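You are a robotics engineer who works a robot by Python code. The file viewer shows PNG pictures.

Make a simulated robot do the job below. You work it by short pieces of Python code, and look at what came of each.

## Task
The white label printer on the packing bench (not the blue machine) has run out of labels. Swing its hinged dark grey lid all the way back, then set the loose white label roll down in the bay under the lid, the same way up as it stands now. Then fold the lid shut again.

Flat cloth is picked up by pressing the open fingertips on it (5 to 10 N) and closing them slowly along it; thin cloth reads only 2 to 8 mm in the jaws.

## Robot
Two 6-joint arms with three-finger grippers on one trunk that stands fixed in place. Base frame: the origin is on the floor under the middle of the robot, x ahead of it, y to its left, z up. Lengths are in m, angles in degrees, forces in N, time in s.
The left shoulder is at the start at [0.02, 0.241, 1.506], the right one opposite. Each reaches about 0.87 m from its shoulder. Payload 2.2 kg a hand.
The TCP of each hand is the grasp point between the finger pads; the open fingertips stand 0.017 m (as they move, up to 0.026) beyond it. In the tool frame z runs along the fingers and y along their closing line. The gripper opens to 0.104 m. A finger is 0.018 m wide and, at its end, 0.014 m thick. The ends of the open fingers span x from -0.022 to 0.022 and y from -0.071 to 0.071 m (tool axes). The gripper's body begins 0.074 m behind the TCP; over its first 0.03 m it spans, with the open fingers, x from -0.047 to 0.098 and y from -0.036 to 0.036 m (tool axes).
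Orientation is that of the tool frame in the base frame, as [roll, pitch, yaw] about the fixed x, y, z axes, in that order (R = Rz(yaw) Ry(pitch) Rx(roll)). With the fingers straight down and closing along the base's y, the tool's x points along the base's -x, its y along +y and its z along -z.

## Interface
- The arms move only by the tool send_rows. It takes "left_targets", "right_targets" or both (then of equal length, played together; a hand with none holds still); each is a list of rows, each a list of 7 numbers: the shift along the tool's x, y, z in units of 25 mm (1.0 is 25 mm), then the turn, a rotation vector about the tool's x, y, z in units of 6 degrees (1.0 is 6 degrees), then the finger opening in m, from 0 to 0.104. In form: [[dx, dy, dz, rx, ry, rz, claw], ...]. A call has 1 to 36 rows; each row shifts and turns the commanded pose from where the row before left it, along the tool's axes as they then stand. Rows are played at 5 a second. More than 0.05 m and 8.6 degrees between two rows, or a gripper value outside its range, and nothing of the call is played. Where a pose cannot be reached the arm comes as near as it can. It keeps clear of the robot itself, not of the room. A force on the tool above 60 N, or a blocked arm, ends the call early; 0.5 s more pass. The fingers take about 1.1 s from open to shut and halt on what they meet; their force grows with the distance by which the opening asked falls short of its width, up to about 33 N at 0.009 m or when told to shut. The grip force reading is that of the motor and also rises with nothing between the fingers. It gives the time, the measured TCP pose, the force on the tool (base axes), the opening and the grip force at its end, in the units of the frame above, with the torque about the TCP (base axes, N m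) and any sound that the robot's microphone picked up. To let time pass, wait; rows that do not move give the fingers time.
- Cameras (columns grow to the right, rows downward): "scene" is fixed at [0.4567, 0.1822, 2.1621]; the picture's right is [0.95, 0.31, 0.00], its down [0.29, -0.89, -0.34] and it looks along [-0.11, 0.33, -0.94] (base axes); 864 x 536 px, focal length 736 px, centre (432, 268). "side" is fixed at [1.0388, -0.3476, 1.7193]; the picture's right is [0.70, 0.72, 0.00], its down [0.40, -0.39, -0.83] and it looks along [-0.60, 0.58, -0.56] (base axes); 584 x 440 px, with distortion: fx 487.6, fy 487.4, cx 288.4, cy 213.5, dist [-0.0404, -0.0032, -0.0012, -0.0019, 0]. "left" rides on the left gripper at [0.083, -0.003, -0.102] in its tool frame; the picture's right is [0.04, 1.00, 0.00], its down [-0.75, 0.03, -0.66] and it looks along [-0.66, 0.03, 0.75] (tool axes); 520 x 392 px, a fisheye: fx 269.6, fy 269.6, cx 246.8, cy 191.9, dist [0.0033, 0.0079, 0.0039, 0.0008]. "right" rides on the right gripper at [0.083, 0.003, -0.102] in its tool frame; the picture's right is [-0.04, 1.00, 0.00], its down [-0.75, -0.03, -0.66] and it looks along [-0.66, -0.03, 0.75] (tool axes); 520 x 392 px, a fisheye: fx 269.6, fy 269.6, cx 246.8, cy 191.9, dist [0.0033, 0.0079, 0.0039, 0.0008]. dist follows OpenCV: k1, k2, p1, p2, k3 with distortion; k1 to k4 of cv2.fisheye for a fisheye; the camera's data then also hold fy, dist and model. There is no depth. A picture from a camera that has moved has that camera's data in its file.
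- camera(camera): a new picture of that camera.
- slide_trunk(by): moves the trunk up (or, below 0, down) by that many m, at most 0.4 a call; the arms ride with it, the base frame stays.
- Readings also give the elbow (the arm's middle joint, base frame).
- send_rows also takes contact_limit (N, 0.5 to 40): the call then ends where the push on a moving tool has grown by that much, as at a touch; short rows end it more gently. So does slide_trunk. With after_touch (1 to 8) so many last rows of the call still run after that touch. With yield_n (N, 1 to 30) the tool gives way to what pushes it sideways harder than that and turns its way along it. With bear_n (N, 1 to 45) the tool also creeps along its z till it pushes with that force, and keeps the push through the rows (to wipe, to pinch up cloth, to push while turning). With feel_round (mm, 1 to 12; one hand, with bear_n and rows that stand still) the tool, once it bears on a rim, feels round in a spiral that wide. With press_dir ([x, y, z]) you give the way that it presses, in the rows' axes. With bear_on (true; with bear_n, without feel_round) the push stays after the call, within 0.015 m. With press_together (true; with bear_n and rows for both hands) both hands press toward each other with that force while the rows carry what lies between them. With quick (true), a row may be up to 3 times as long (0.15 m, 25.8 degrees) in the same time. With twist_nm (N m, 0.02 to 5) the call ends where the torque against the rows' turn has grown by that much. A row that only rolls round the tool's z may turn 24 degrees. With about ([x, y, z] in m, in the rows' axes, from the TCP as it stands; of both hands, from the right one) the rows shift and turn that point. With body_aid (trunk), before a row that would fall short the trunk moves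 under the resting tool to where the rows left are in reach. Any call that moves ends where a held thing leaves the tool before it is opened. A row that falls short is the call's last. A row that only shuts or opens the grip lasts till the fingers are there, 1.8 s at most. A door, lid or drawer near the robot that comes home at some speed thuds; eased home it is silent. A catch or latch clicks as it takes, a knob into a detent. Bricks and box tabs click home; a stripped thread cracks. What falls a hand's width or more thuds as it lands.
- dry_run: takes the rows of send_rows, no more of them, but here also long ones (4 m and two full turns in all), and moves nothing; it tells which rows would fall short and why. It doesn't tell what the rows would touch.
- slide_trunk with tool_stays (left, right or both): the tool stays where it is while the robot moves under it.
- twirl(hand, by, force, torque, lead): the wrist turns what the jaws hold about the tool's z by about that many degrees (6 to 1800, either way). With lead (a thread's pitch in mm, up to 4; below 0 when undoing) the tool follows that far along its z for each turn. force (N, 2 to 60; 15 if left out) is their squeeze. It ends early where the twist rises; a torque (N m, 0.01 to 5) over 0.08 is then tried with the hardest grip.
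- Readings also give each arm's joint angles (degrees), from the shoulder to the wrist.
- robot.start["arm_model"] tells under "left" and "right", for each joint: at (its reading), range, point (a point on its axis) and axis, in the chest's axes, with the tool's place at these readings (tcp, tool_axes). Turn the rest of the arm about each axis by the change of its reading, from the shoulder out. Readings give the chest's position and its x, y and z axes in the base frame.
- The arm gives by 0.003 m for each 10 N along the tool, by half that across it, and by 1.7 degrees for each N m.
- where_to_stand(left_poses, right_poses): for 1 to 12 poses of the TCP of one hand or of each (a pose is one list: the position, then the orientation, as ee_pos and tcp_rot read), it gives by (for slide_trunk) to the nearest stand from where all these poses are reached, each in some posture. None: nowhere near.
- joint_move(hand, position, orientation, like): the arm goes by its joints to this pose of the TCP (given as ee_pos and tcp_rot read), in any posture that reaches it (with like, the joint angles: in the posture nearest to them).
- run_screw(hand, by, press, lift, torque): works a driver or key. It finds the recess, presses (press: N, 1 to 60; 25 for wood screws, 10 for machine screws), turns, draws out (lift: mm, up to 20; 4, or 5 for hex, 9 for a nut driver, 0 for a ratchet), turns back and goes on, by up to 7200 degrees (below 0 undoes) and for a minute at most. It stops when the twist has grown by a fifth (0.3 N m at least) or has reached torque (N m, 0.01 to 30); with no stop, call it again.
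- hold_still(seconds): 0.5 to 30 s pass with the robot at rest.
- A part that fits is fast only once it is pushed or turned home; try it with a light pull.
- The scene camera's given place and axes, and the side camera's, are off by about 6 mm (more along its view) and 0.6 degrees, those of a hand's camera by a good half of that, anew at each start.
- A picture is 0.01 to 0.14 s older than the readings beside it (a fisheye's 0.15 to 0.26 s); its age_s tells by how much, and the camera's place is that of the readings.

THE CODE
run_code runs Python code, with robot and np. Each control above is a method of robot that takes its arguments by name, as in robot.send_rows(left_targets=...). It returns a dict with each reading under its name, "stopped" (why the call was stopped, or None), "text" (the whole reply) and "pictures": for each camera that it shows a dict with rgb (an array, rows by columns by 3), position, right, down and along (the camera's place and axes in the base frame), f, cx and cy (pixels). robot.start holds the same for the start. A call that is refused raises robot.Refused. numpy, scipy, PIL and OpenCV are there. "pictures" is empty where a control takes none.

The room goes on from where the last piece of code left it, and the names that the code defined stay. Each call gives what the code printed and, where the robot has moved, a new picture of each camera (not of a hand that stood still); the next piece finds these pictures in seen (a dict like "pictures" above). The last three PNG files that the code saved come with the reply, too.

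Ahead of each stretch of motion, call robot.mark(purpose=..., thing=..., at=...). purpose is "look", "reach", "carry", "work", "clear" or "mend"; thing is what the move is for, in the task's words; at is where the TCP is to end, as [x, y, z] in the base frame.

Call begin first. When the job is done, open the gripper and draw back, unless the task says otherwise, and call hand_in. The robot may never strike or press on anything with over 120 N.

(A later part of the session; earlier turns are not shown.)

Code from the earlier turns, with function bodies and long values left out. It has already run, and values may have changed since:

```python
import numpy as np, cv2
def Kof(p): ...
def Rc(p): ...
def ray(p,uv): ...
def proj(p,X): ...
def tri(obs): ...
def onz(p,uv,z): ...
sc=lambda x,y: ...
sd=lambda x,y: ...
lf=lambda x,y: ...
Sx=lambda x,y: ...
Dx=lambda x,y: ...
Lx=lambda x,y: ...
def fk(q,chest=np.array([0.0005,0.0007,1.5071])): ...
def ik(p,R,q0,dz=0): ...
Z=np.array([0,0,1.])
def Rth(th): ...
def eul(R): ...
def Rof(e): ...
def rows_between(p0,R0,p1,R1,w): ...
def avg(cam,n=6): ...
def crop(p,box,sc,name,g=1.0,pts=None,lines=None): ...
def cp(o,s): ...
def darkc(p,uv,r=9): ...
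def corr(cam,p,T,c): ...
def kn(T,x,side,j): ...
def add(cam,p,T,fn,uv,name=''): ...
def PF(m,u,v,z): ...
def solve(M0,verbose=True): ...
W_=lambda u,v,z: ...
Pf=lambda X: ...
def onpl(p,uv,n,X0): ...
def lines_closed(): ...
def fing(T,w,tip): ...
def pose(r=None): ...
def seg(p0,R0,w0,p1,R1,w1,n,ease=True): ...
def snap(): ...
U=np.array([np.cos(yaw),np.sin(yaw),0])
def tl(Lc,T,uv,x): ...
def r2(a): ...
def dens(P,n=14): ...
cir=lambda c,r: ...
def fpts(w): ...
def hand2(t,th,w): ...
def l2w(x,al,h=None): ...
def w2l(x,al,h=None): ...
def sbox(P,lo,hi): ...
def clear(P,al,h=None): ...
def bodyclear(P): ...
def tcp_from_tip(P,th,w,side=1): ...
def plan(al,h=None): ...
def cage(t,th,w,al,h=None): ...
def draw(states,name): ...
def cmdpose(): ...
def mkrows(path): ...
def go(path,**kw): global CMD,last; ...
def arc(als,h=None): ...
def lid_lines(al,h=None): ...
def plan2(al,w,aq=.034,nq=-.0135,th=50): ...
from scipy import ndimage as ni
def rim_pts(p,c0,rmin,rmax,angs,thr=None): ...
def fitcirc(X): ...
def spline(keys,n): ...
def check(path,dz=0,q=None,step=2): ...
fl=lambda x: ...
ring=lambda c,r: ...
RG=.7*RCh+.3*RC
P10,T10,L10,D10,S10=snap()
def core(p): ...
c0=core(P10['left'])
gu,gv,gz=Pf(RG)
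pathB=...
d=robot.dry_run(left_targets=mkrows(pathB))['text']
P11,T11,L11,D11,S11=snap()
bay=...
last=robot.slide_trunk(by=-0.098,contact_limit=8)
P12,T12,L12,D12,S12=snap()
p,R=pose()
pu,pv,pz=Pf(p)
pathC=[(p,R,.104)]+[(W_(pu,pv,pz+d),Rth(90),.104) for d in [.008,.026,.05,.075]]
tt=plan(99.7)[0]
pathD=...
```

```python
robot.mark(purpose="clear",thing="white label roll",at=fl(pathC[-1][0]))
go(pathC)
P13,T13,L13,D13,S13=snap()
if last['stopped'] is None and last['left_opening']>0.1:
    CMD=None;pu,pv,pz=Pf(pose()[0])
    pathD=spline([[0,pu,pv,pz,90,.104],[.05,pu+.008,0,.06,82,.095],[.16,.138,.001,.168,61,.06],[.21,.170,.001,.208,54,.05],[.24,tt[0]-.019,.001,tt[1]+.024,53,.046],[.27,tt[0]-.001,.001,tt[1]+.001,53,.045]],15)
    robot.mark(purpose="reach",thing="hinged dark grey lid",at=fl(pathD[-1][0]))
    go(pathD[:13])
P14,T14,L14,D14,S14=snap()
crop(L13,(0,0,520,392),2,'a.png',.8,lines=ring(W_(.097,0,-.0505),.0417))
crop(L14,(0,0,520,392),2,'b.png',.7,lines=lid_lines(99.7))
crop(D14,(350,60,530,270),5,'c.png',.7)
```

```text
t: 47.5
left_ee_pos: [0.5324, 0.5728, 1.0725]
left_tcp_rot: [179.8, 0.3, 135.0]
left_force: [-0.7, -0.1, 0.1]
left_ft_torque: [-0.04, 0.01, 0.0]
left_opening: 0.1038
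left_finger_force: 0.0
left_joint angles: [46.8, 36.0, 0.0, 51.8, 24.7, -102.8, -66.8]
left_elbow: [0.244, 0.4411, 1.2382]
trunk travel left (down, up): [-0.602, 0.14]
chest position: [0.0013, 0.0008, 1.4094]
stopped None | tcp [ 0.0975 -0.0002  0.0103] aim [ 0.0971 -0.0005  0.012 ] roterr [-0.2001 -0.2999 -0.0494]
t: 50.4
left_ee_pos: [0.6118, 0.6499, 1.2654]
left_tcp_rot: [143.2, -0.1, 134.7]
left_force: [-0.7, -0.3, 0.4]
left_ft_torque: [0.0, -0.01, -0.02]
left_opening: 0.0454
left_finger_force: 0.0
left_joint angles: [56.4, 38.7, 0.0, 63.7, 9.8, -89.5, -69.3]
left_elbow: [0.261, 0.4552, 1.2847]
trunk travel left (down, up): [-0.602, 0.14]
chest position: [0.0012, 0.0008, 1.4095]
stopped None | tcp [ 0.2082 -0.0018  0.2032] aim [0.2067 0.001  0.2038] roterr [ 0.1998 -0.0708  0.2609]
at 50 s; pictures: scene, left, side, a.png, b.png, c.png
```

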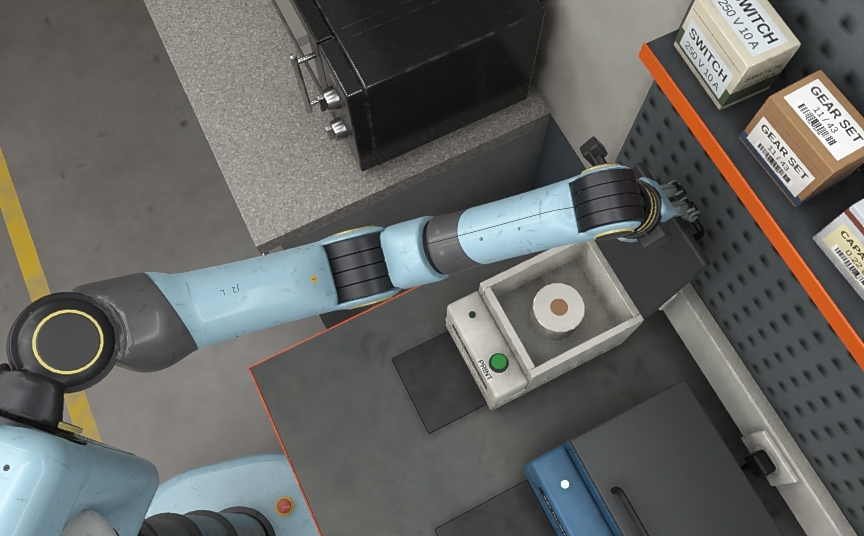

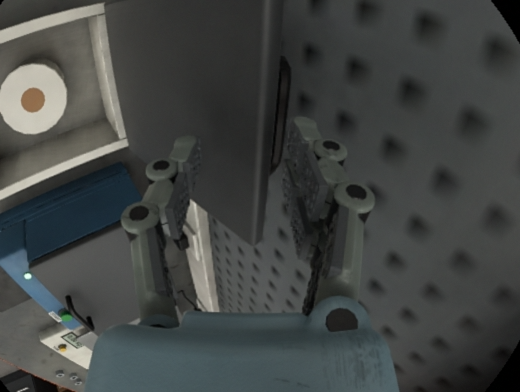

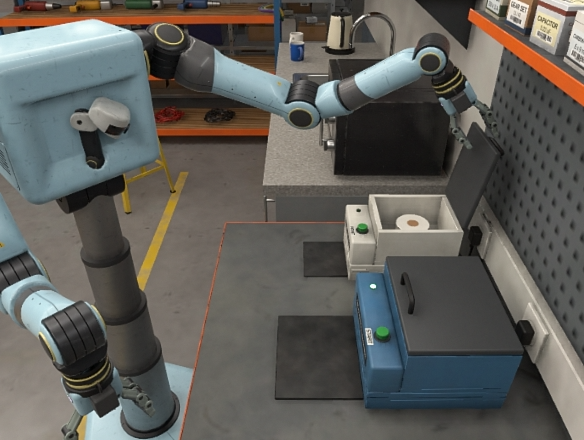

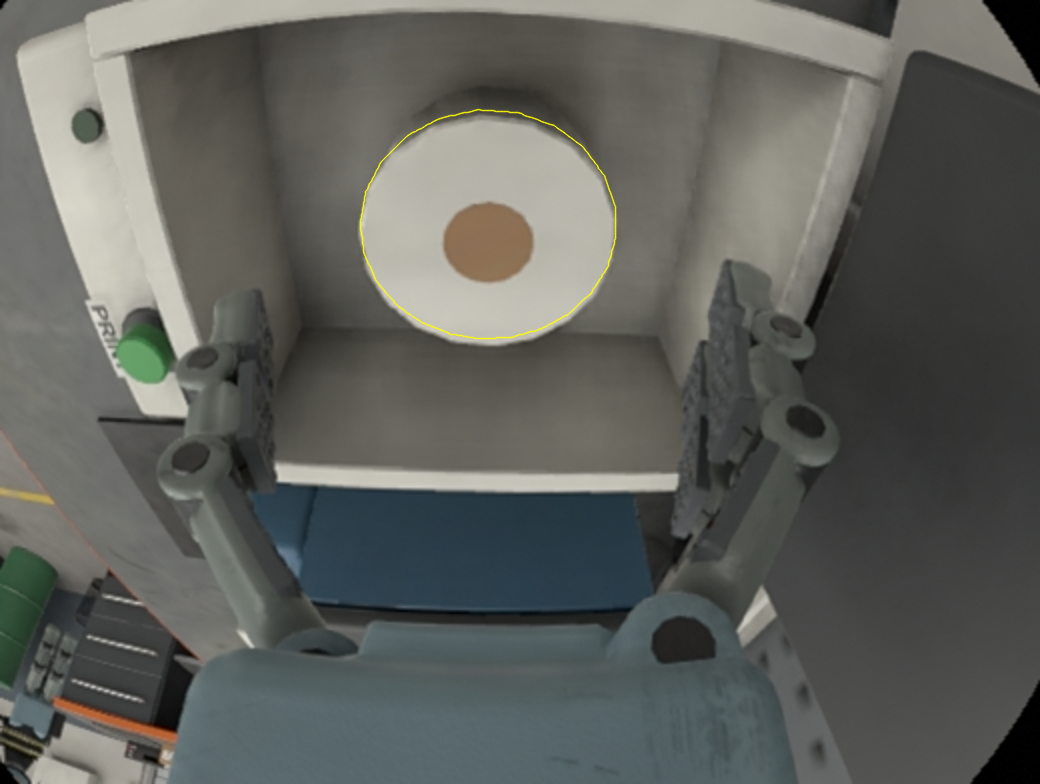

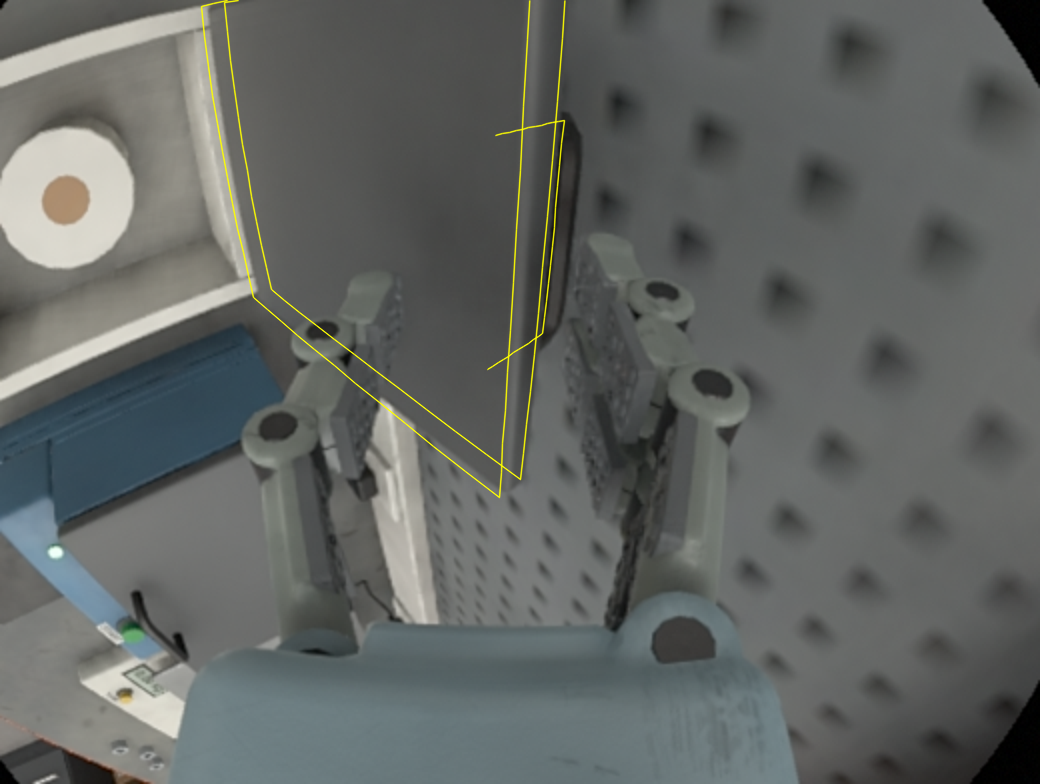

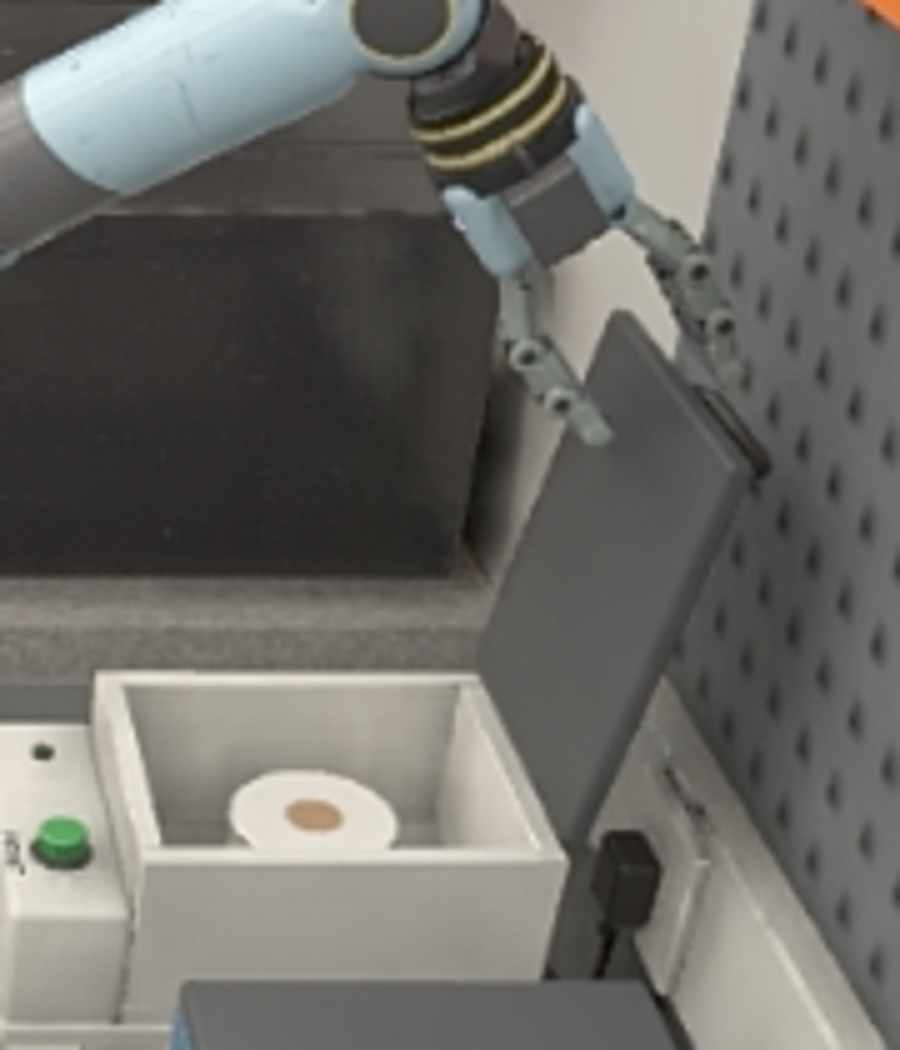

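```python
robot.mark(purpose="work",thing="hinged dark grey lid",at=fl(arc([0])[0][0]))
path=[(W_(.212,.001,.194),Rth(53),.045),(W_(.215,.001,.186),Rth(53),.045),(W_(.2145,.001,.1835),Rth(53),.045)]+arc([96.5,94,91,88,84.5,81,77,73,69,65,61,57,54,52])
go(path)
P15,T15,L15,D15,S15=snap()
t=Pf(T15[0])[[0,2]];print(cage(t,plan(52)[1],last['left_opening'],52))
crop(L15,(0,0,520,392),2.5,'a.png',.7,lines=lid_lines(52))
crop(D15,(340,80,500,260),5,'b.png',.7,lines=lid_lines(52))
crop(S15,(500,190,680,370),5,'c.png',.7)
```

```text
t: 54.1
left_ee_pos: [0.5133, 0.555, 1.2122]
left_tcp_rot: [131.3, 0.0, 134.6]
left_force: [-0.7, -0.5, -0.3]
left_ft_torque: [-0.01, 0.03, 0.0]
left_opening: 0.0248
left_finger_force: 0.1
left_joint angles: [19.3, 48.8, 0.0, 109.1, 14.5, -91.7, -41.2]
left_elbow: [0.1257, 0.502, 1.2069]
trunk travel left (down, up): [-0.602, 0.14]
chest position: [0.0009, 0.0007, 1.4095]
stopped None | tcp [0.0714 0.0007 0.15  ] aim [0.0737 0.001  0.1506] roterr [ 0.1    -0.264   0.2315]
[(38.0, 38.75), (50.25, 53.5), (62.25, 'inf')]
at 54 s; pictures: scene, left, side, a.png, b.png, c.png
```

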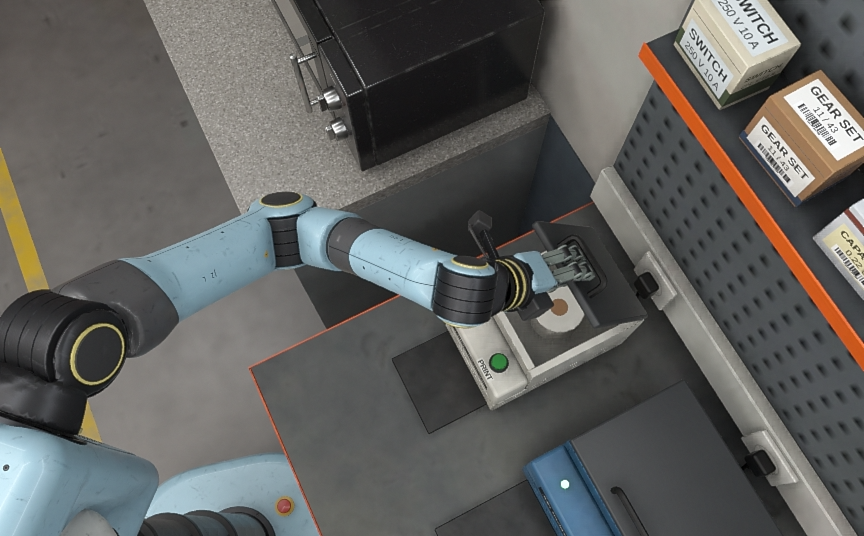

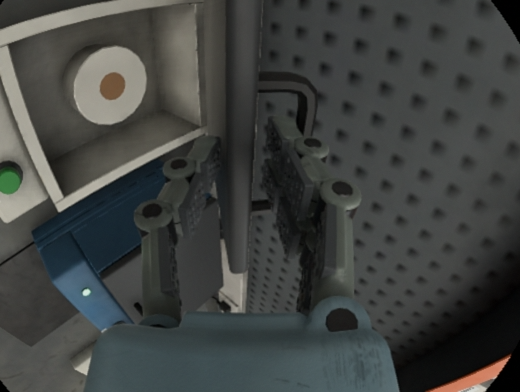

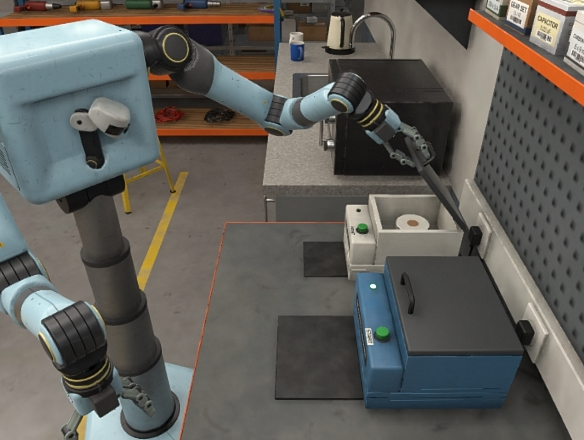

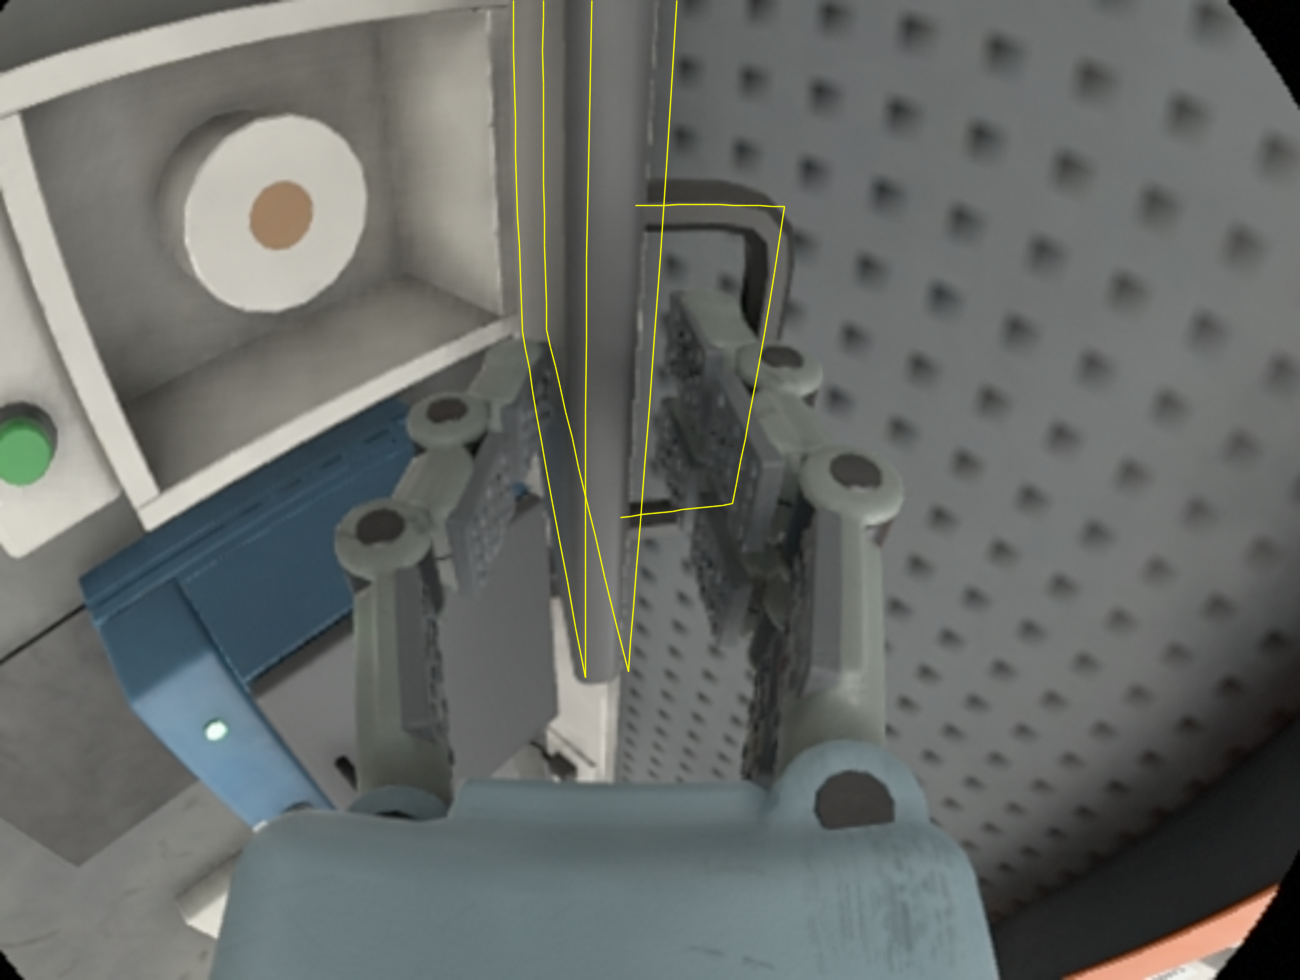

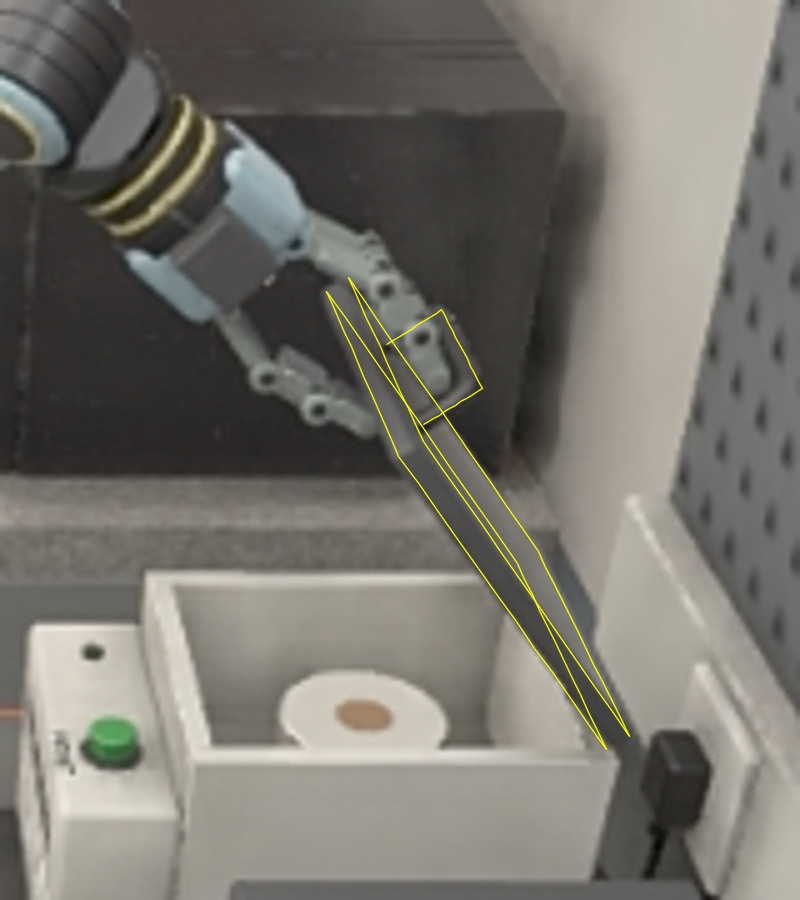

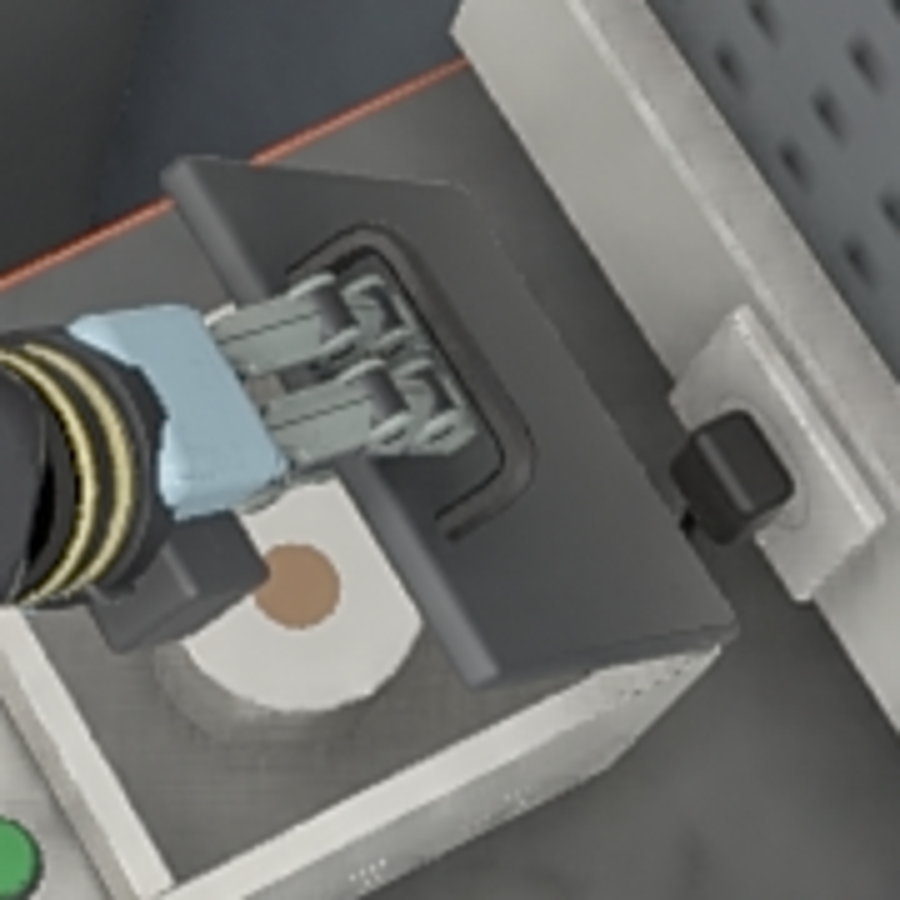

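```python
off=0.0015*U
path=[(p+off,R,w) for p,R,w in arc([50,47,43.5,40,36.5,33,29.5,26,22.5,19,16,13,10.5,8.5])]
go(path)
P16,T16,L16,D16,S16=snap()
t=Pf(T16[0])[[0,2]];print(plan(8.5)[0],cage(t,38,last['left_opening'],8.5),bodyclear(np.vstack(hand2(t,38,last['left_opening']))))
crop(L16,(110,0,430,300),4,'a.png',.7,lines=lid_lines(8.5))
crop(D16,(330,150,430,250),9,'b.png',.7)
```

```text
t: 57.4
left_ee_pos: [0.4578, 0.5004, 1.091]
left_tcp_rot: [127.9, -0.2, 134.8]
left_force: [-1.1, -0.9, -2.0]
left_ft_torque: [-0.04, -0.01, 0.03]
left_opening: 0.0385
left_finger_force: 0.1
left_joint angles: [-2.2, 38.9, 0.0, 117.7, -3.7, -81.9, -31.9]
left_elbow: [0.0435, 0.4574, 1.1409]
trunk travel left (down, up): [-0.602, 0.14]
chest position: [0.0009, 0.0007, 1.4095]
stopped None | tcp [-0.0064  0.0012  0.0288] aim [-0.0071  0.001   0.0298] roterr [-0.1003  0.0038  0.2506]
[-0.0086  0.0298] [(-5.5, -0.75), (3.0, 5.0), (9.0, 9.5)] 0.005481354247794685
at 57 s; pictures: scene, left, side, a.png, b.png
```

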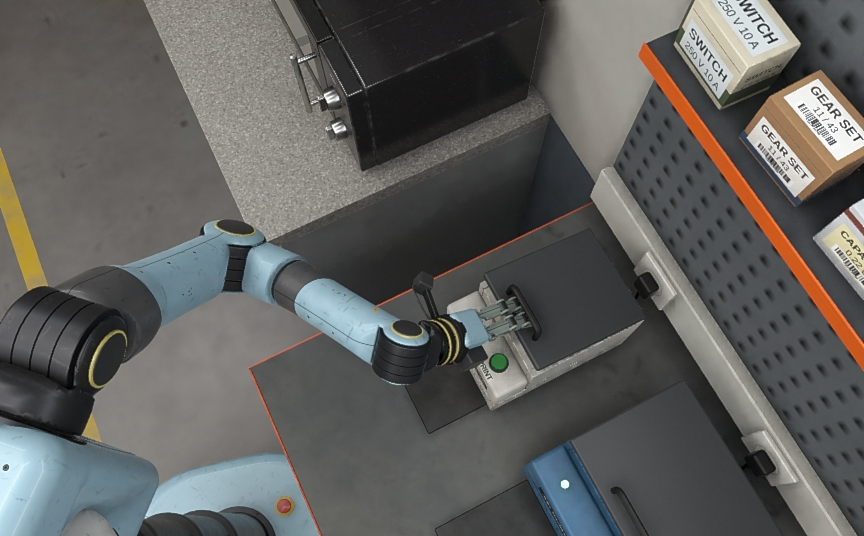

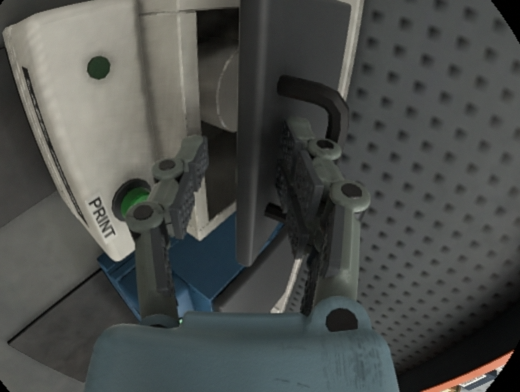

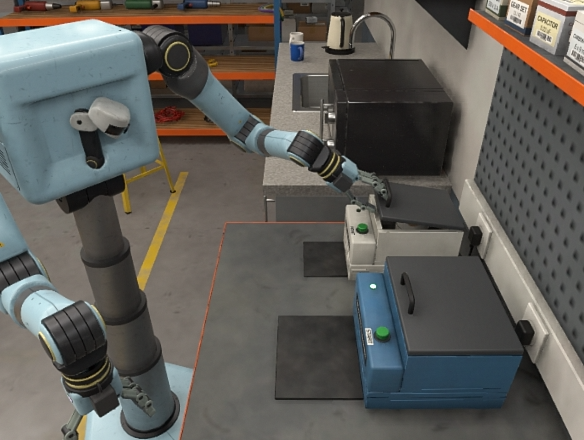

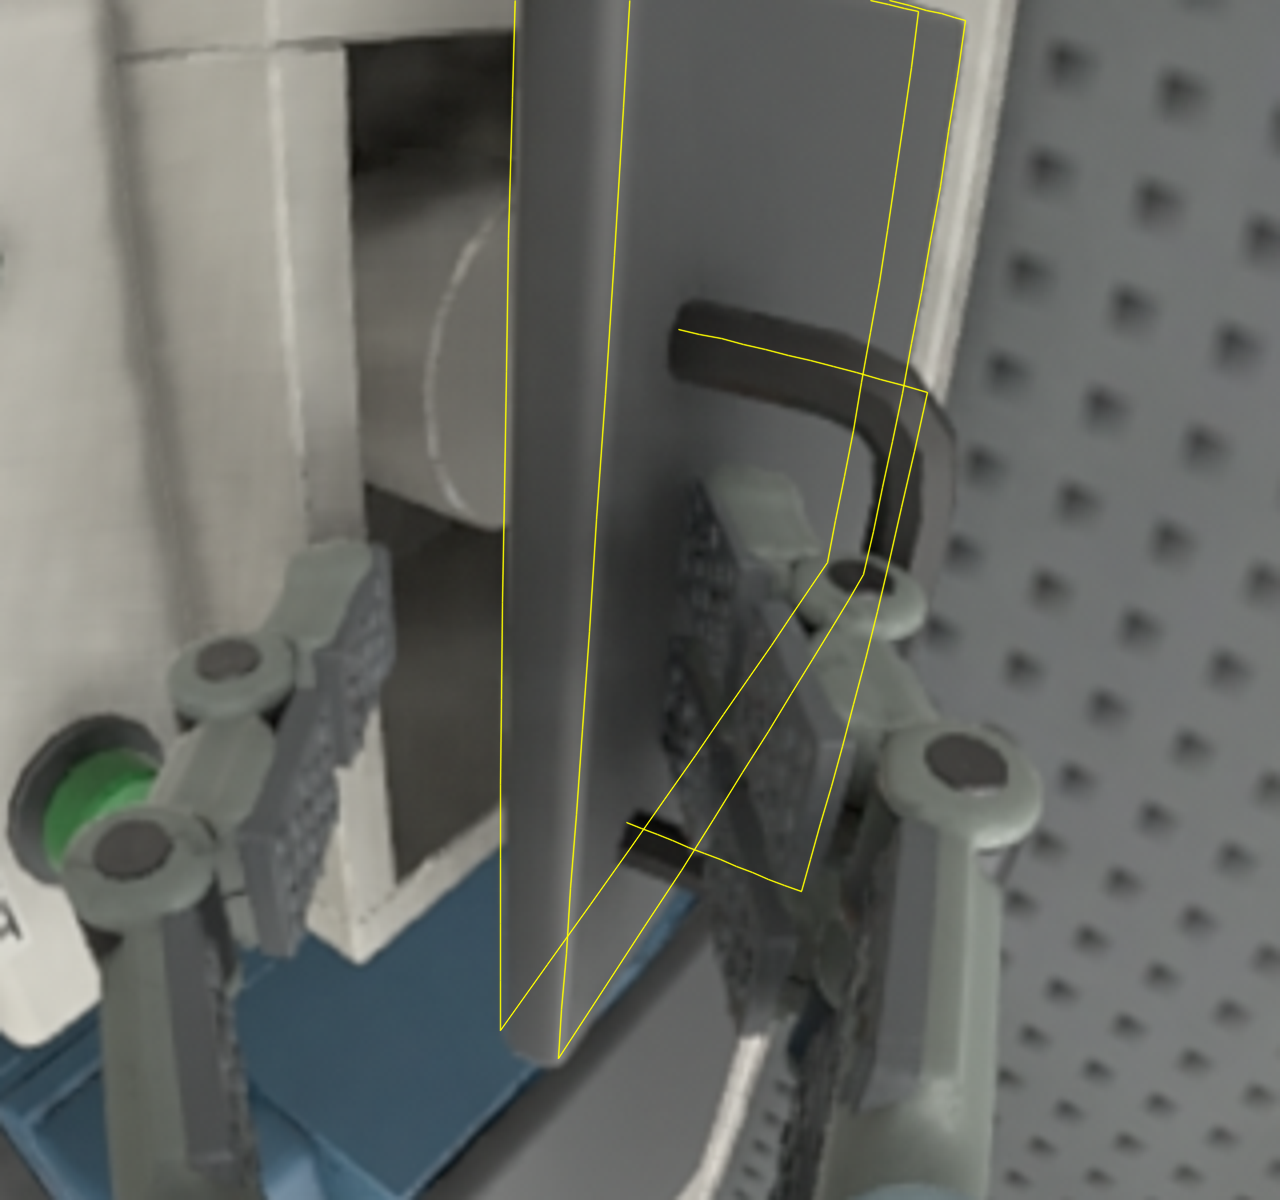

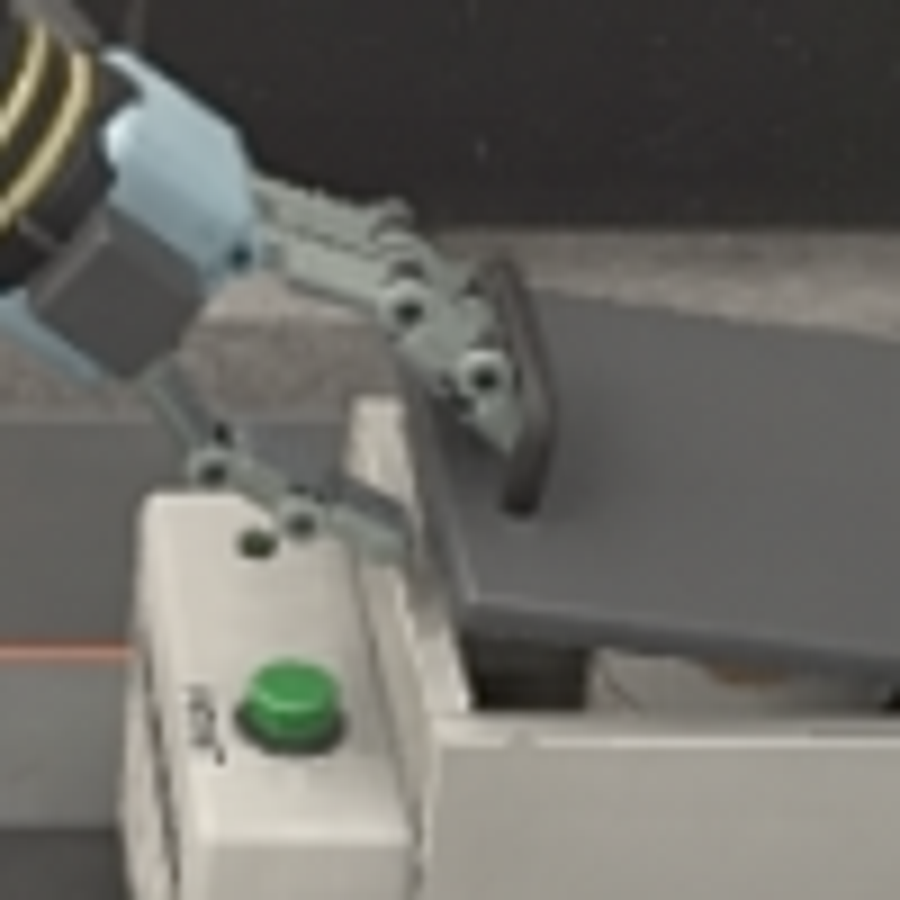

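```python
path=[(p+o*U+dz*Z,R,w) for (p,R,w),o,dz in zip(arc([7.7,6.5,5,3.6,2.4,1.4,.6,0]),[-.0005,-.0015,-.0018,-.0018,-.0018,-.0018,-.002,-.0025],[0,.0005,.001,.001,.001,.001,.001,.001])]
go(path,contact_limit=6)
P17,T17,L17,D17,S17=snap()
crop(L17,(110,0,430,300),4,'a.png',.7,lines=lines_closed())
crop(D17,(330,160,420,250),10,'b.png',.7)
```

```text
t: 59.3
left_ee_pos: [0.4484, 0.4903, 1.0671]
left_tcp_rot: [127.9, -0.2, 134.8]
left_force: [-0.3, -0.2, -1.0]
left_ft_torque: [-0.03, -0.01, -0.04]
left_opening: 0.0389
left_finger_force: 0.1
left_joint angles: [-4.9, 35.5, 0.0, 117.1, -7.5, -79.1, -31.8]
left_elbow: [0.0252, 0.4433, 1.1287]
trunk travel left (down, up): [-0.602, 0.14]
chest position: [0.001, 0.0006, 1.4095]
stopped None | tcp [-0.0202  0.0007  0.0049] aim [-0.0183  0.001   0.0042] roterr [-0.1003  0.0038  0.2506]
at 59 s; pictures: scene, left, side, a.png, b.png
```

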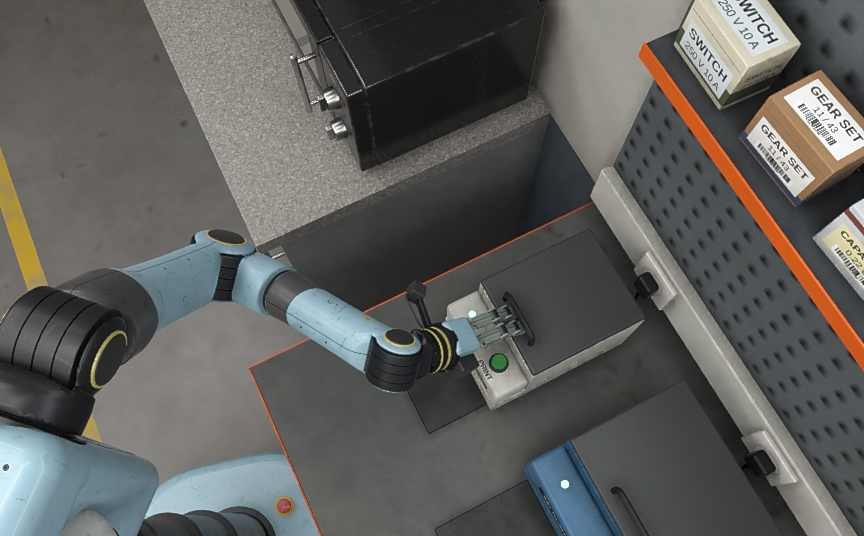

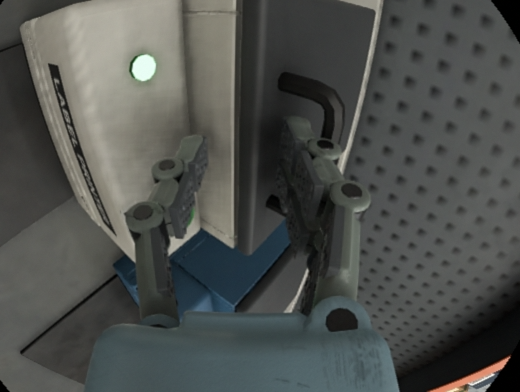

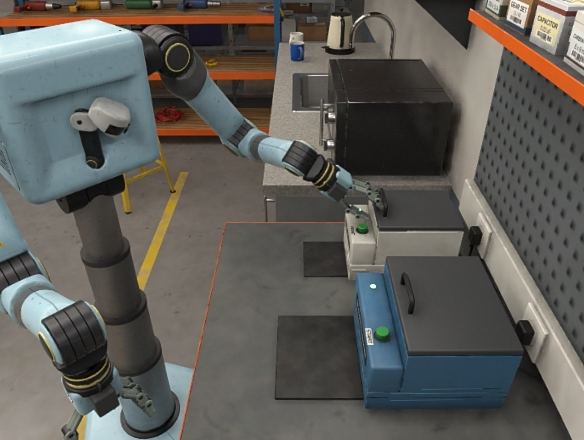

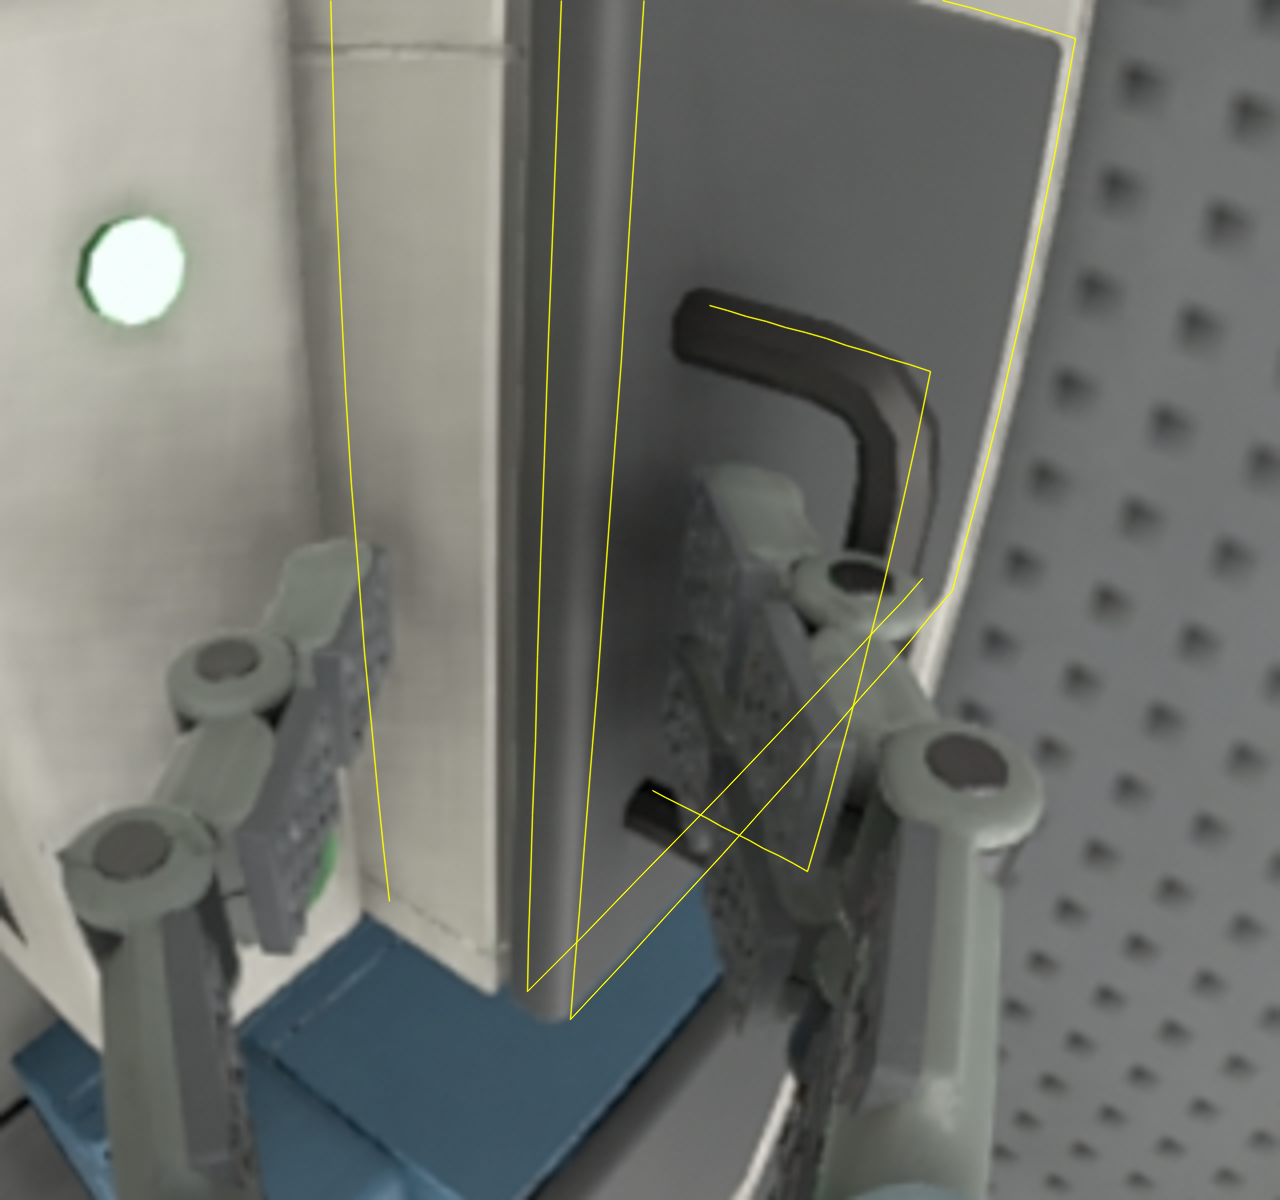

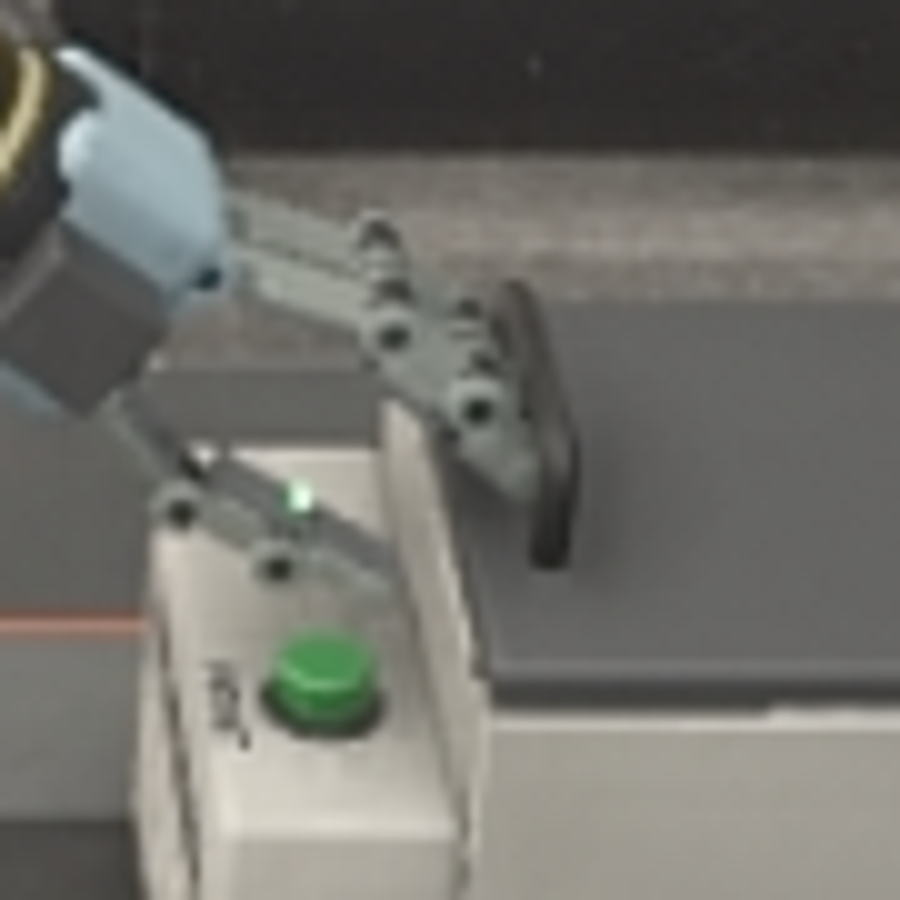

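```python
cu,cv_,cz=Pf(CMD[0])
pathE=spline([[0,cu,cv_,cz,38,.038],[.03,cu-.026,cv_,cz+.015,38,.038],[.07,cu-.052,cv_+.002,cz+.046,39,.05],[.17,cu-.105,cv_+.01,cz+.125,45,.104]],11)
d=robot.dry_run(left_targets=mkrows(pathE))['text'];print(d)
if d.startswith('every row'):
    robot.mark(purpose="clear",thing="hinged dark grey lid",at=fl(pathE[-1][0]))
    go(pathE)
P18,T18,L18,D18,S18=snap()
crop(S18,(420,200,700,440),4,'a.png',.8,lines=lines_closed()[:1])
crop(D18,(320,160,500,300),6,'b.png',.8,lines=lines_closed()[:1])
```

```text
left hand would fall short: row 11 (row 11: joint 3 at its end (1 is at the shoulder); short by 0.004 m and 0.0 degrees; the last pose is in reach with the trunk moved by 0.05 m; with body_aid the robot looks for a place from which the rows are in reach)
at 59 s; pictures: scene, side, a.png, b.png
```

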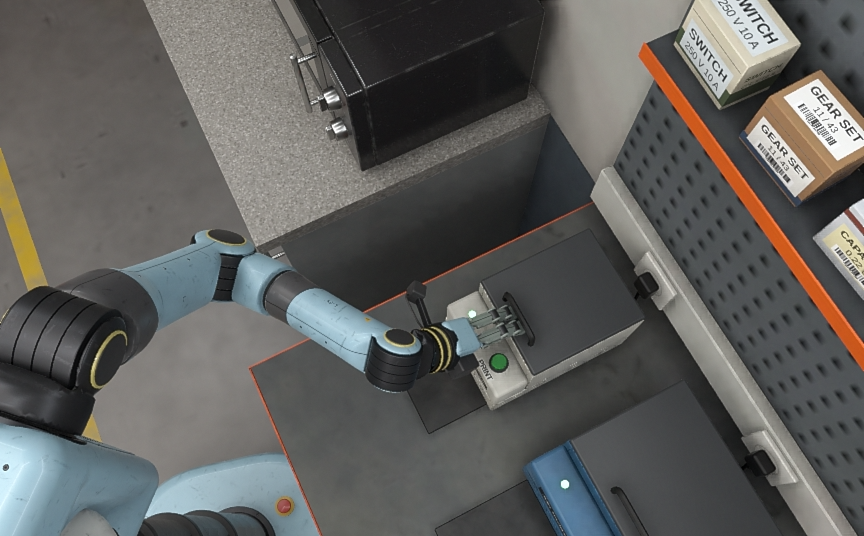

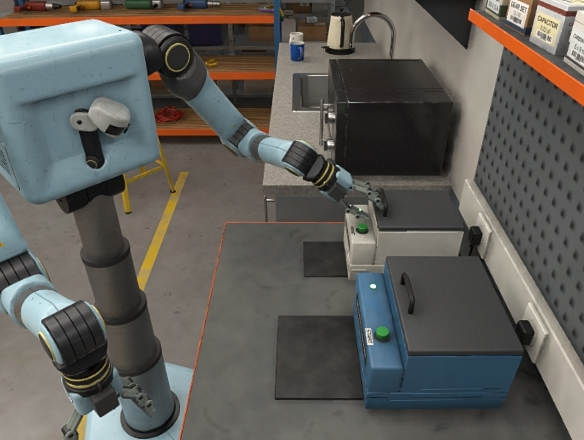

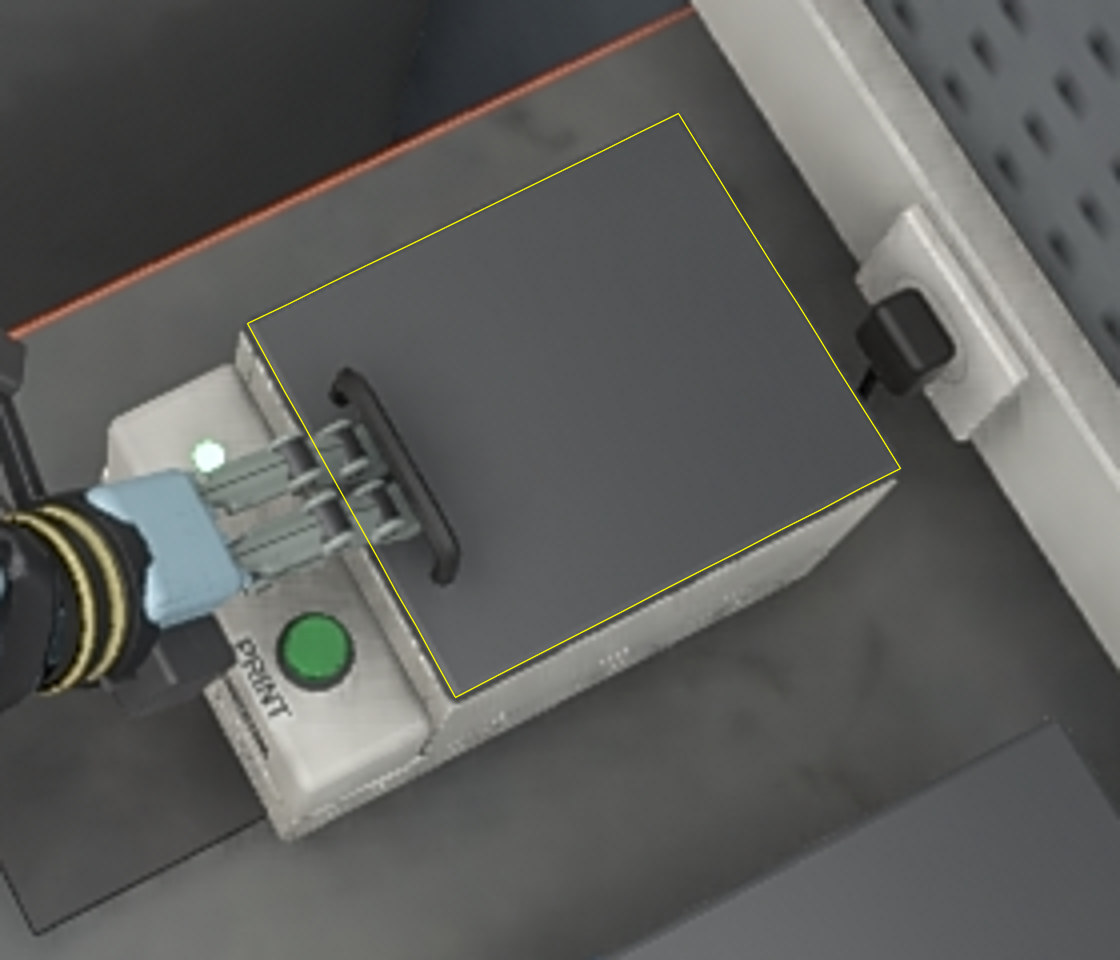

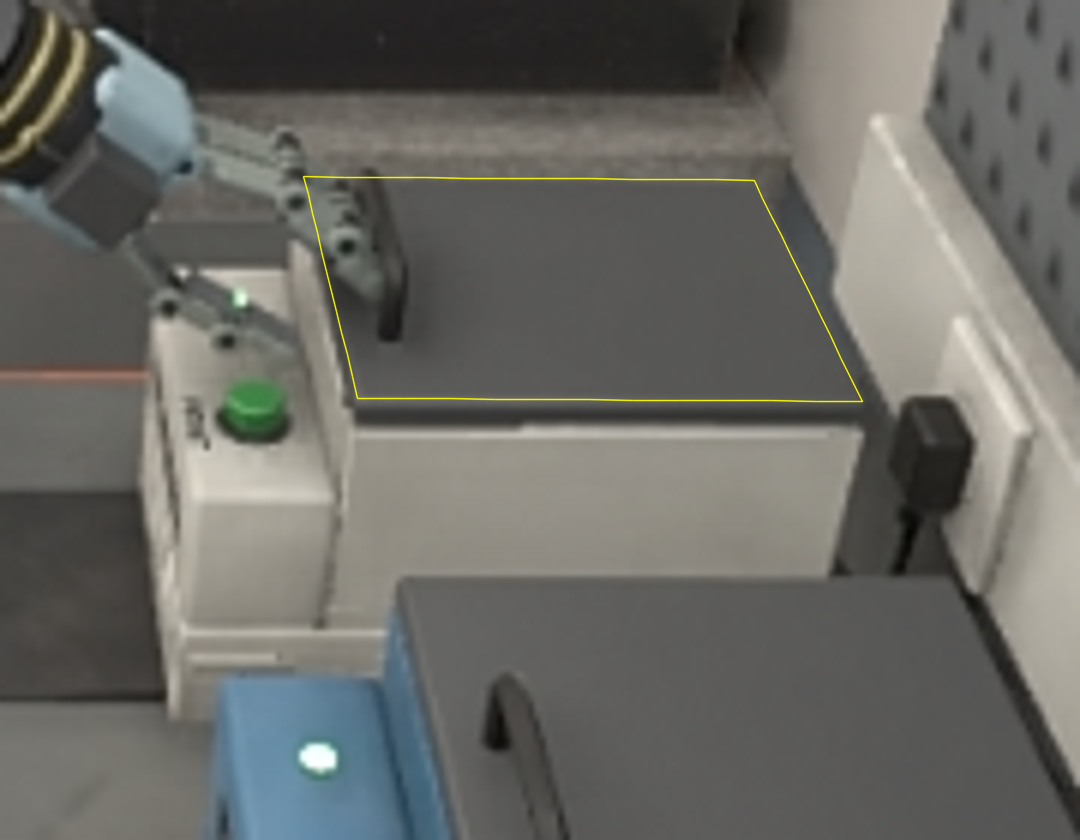

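```python
pathE=spline([[0,cu,cv_,cz,38,.038],[.03,cu-.026,cv_,cz+.015,38,.038],[.07,cu-.048,cv_,cz+.046,39,.05],[.16,cu-.068,cv_-.005,cz+.135,44,.104]],11)
check(pathE,dz=-.098)
d=robot.dry_run(left_targets=mkrows(pathE))['text'];print(d)
if d.startswith('every row'):
    robot.mark(purpose="clear",thing="hinged dark grey lid",at=fl(pathE[-1][0]))
    go(pathE)
P18,T18,L18,D18,S18=snap()
crop(S18,(420,200,700,440),4,'a.png',.8,lines=lines_closed()[:1])
crop(D18,(320,160,500,300),6,'b.png',.8,lines=lines_closed()[:1])
```

```text
1 [-0.0362  0.001   0.0131] 0.038 [ -6.  35.   0. 121.  -8. -82. -32.] 0.0 elbow [0.0198 0.4378 1.1265]
3 [-0.058   0.001   0.0347] 0.043 [ -7.  36.   0. 126.  -7. -87. -32.] 0.0 elbow [0.0165 0.4411 1.1288]
5 [-0.0728  0.0007  0.0675] 0.058 [ -5.  38.   0. 132.  -3. -95. -32.] 0.0 elbow [0.0277 0.4546 1.1391]
7 [-0.0825 -0.0011  0.1023] 0.079 [  -0.   41.    0.  136.    3. -104.  -31.] 0.0 elbow [0.0494 0.468  1.1518]
9 [-0.0861 -0.0033  0.1307] 0.098 [   5.   43.    0.  137.    8. -110.  -32.] 0.0 elbow [0.0726 0.4768 1.1638]
10 [-0.0863 -0.004   0.1392] 0.104 [   7.   44.    0.  137.   10. -112.  -32.] 0.0 elbow [0.0801 0.479  1.1677]
every row is in reach
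t: 62.1
left_ee_pos: [0.4025, 0.4406, 1.2032]
left_tcp_rot: [134.1, 0.1, 134.9]
left_force: [-1.0, -0.1, -0.4]
left_ft_torque: [0.01, -0.01, -0.01]
left_opening: 0.104
left_finger_force: 0.0
left_joint angles: [6.8, 45.2, 0.0, 138.0, 10.8, -111.8, -30.3]
left_elbow: [0.0792, 0.4882, 1.1724]
trunk travel left (down, up): [-0.602, 0.14]
chest position: [0.0011, 0.0007, 1.4095]
stopped None | tcp [-0.0878 -0.002   0.141 ] aim [-0.0863 -0.004   0.1392] roterr [ 0.1    -0.1063 -0.0363]
at 62 s; pictures: scene, left, side, a.png, b.png
```

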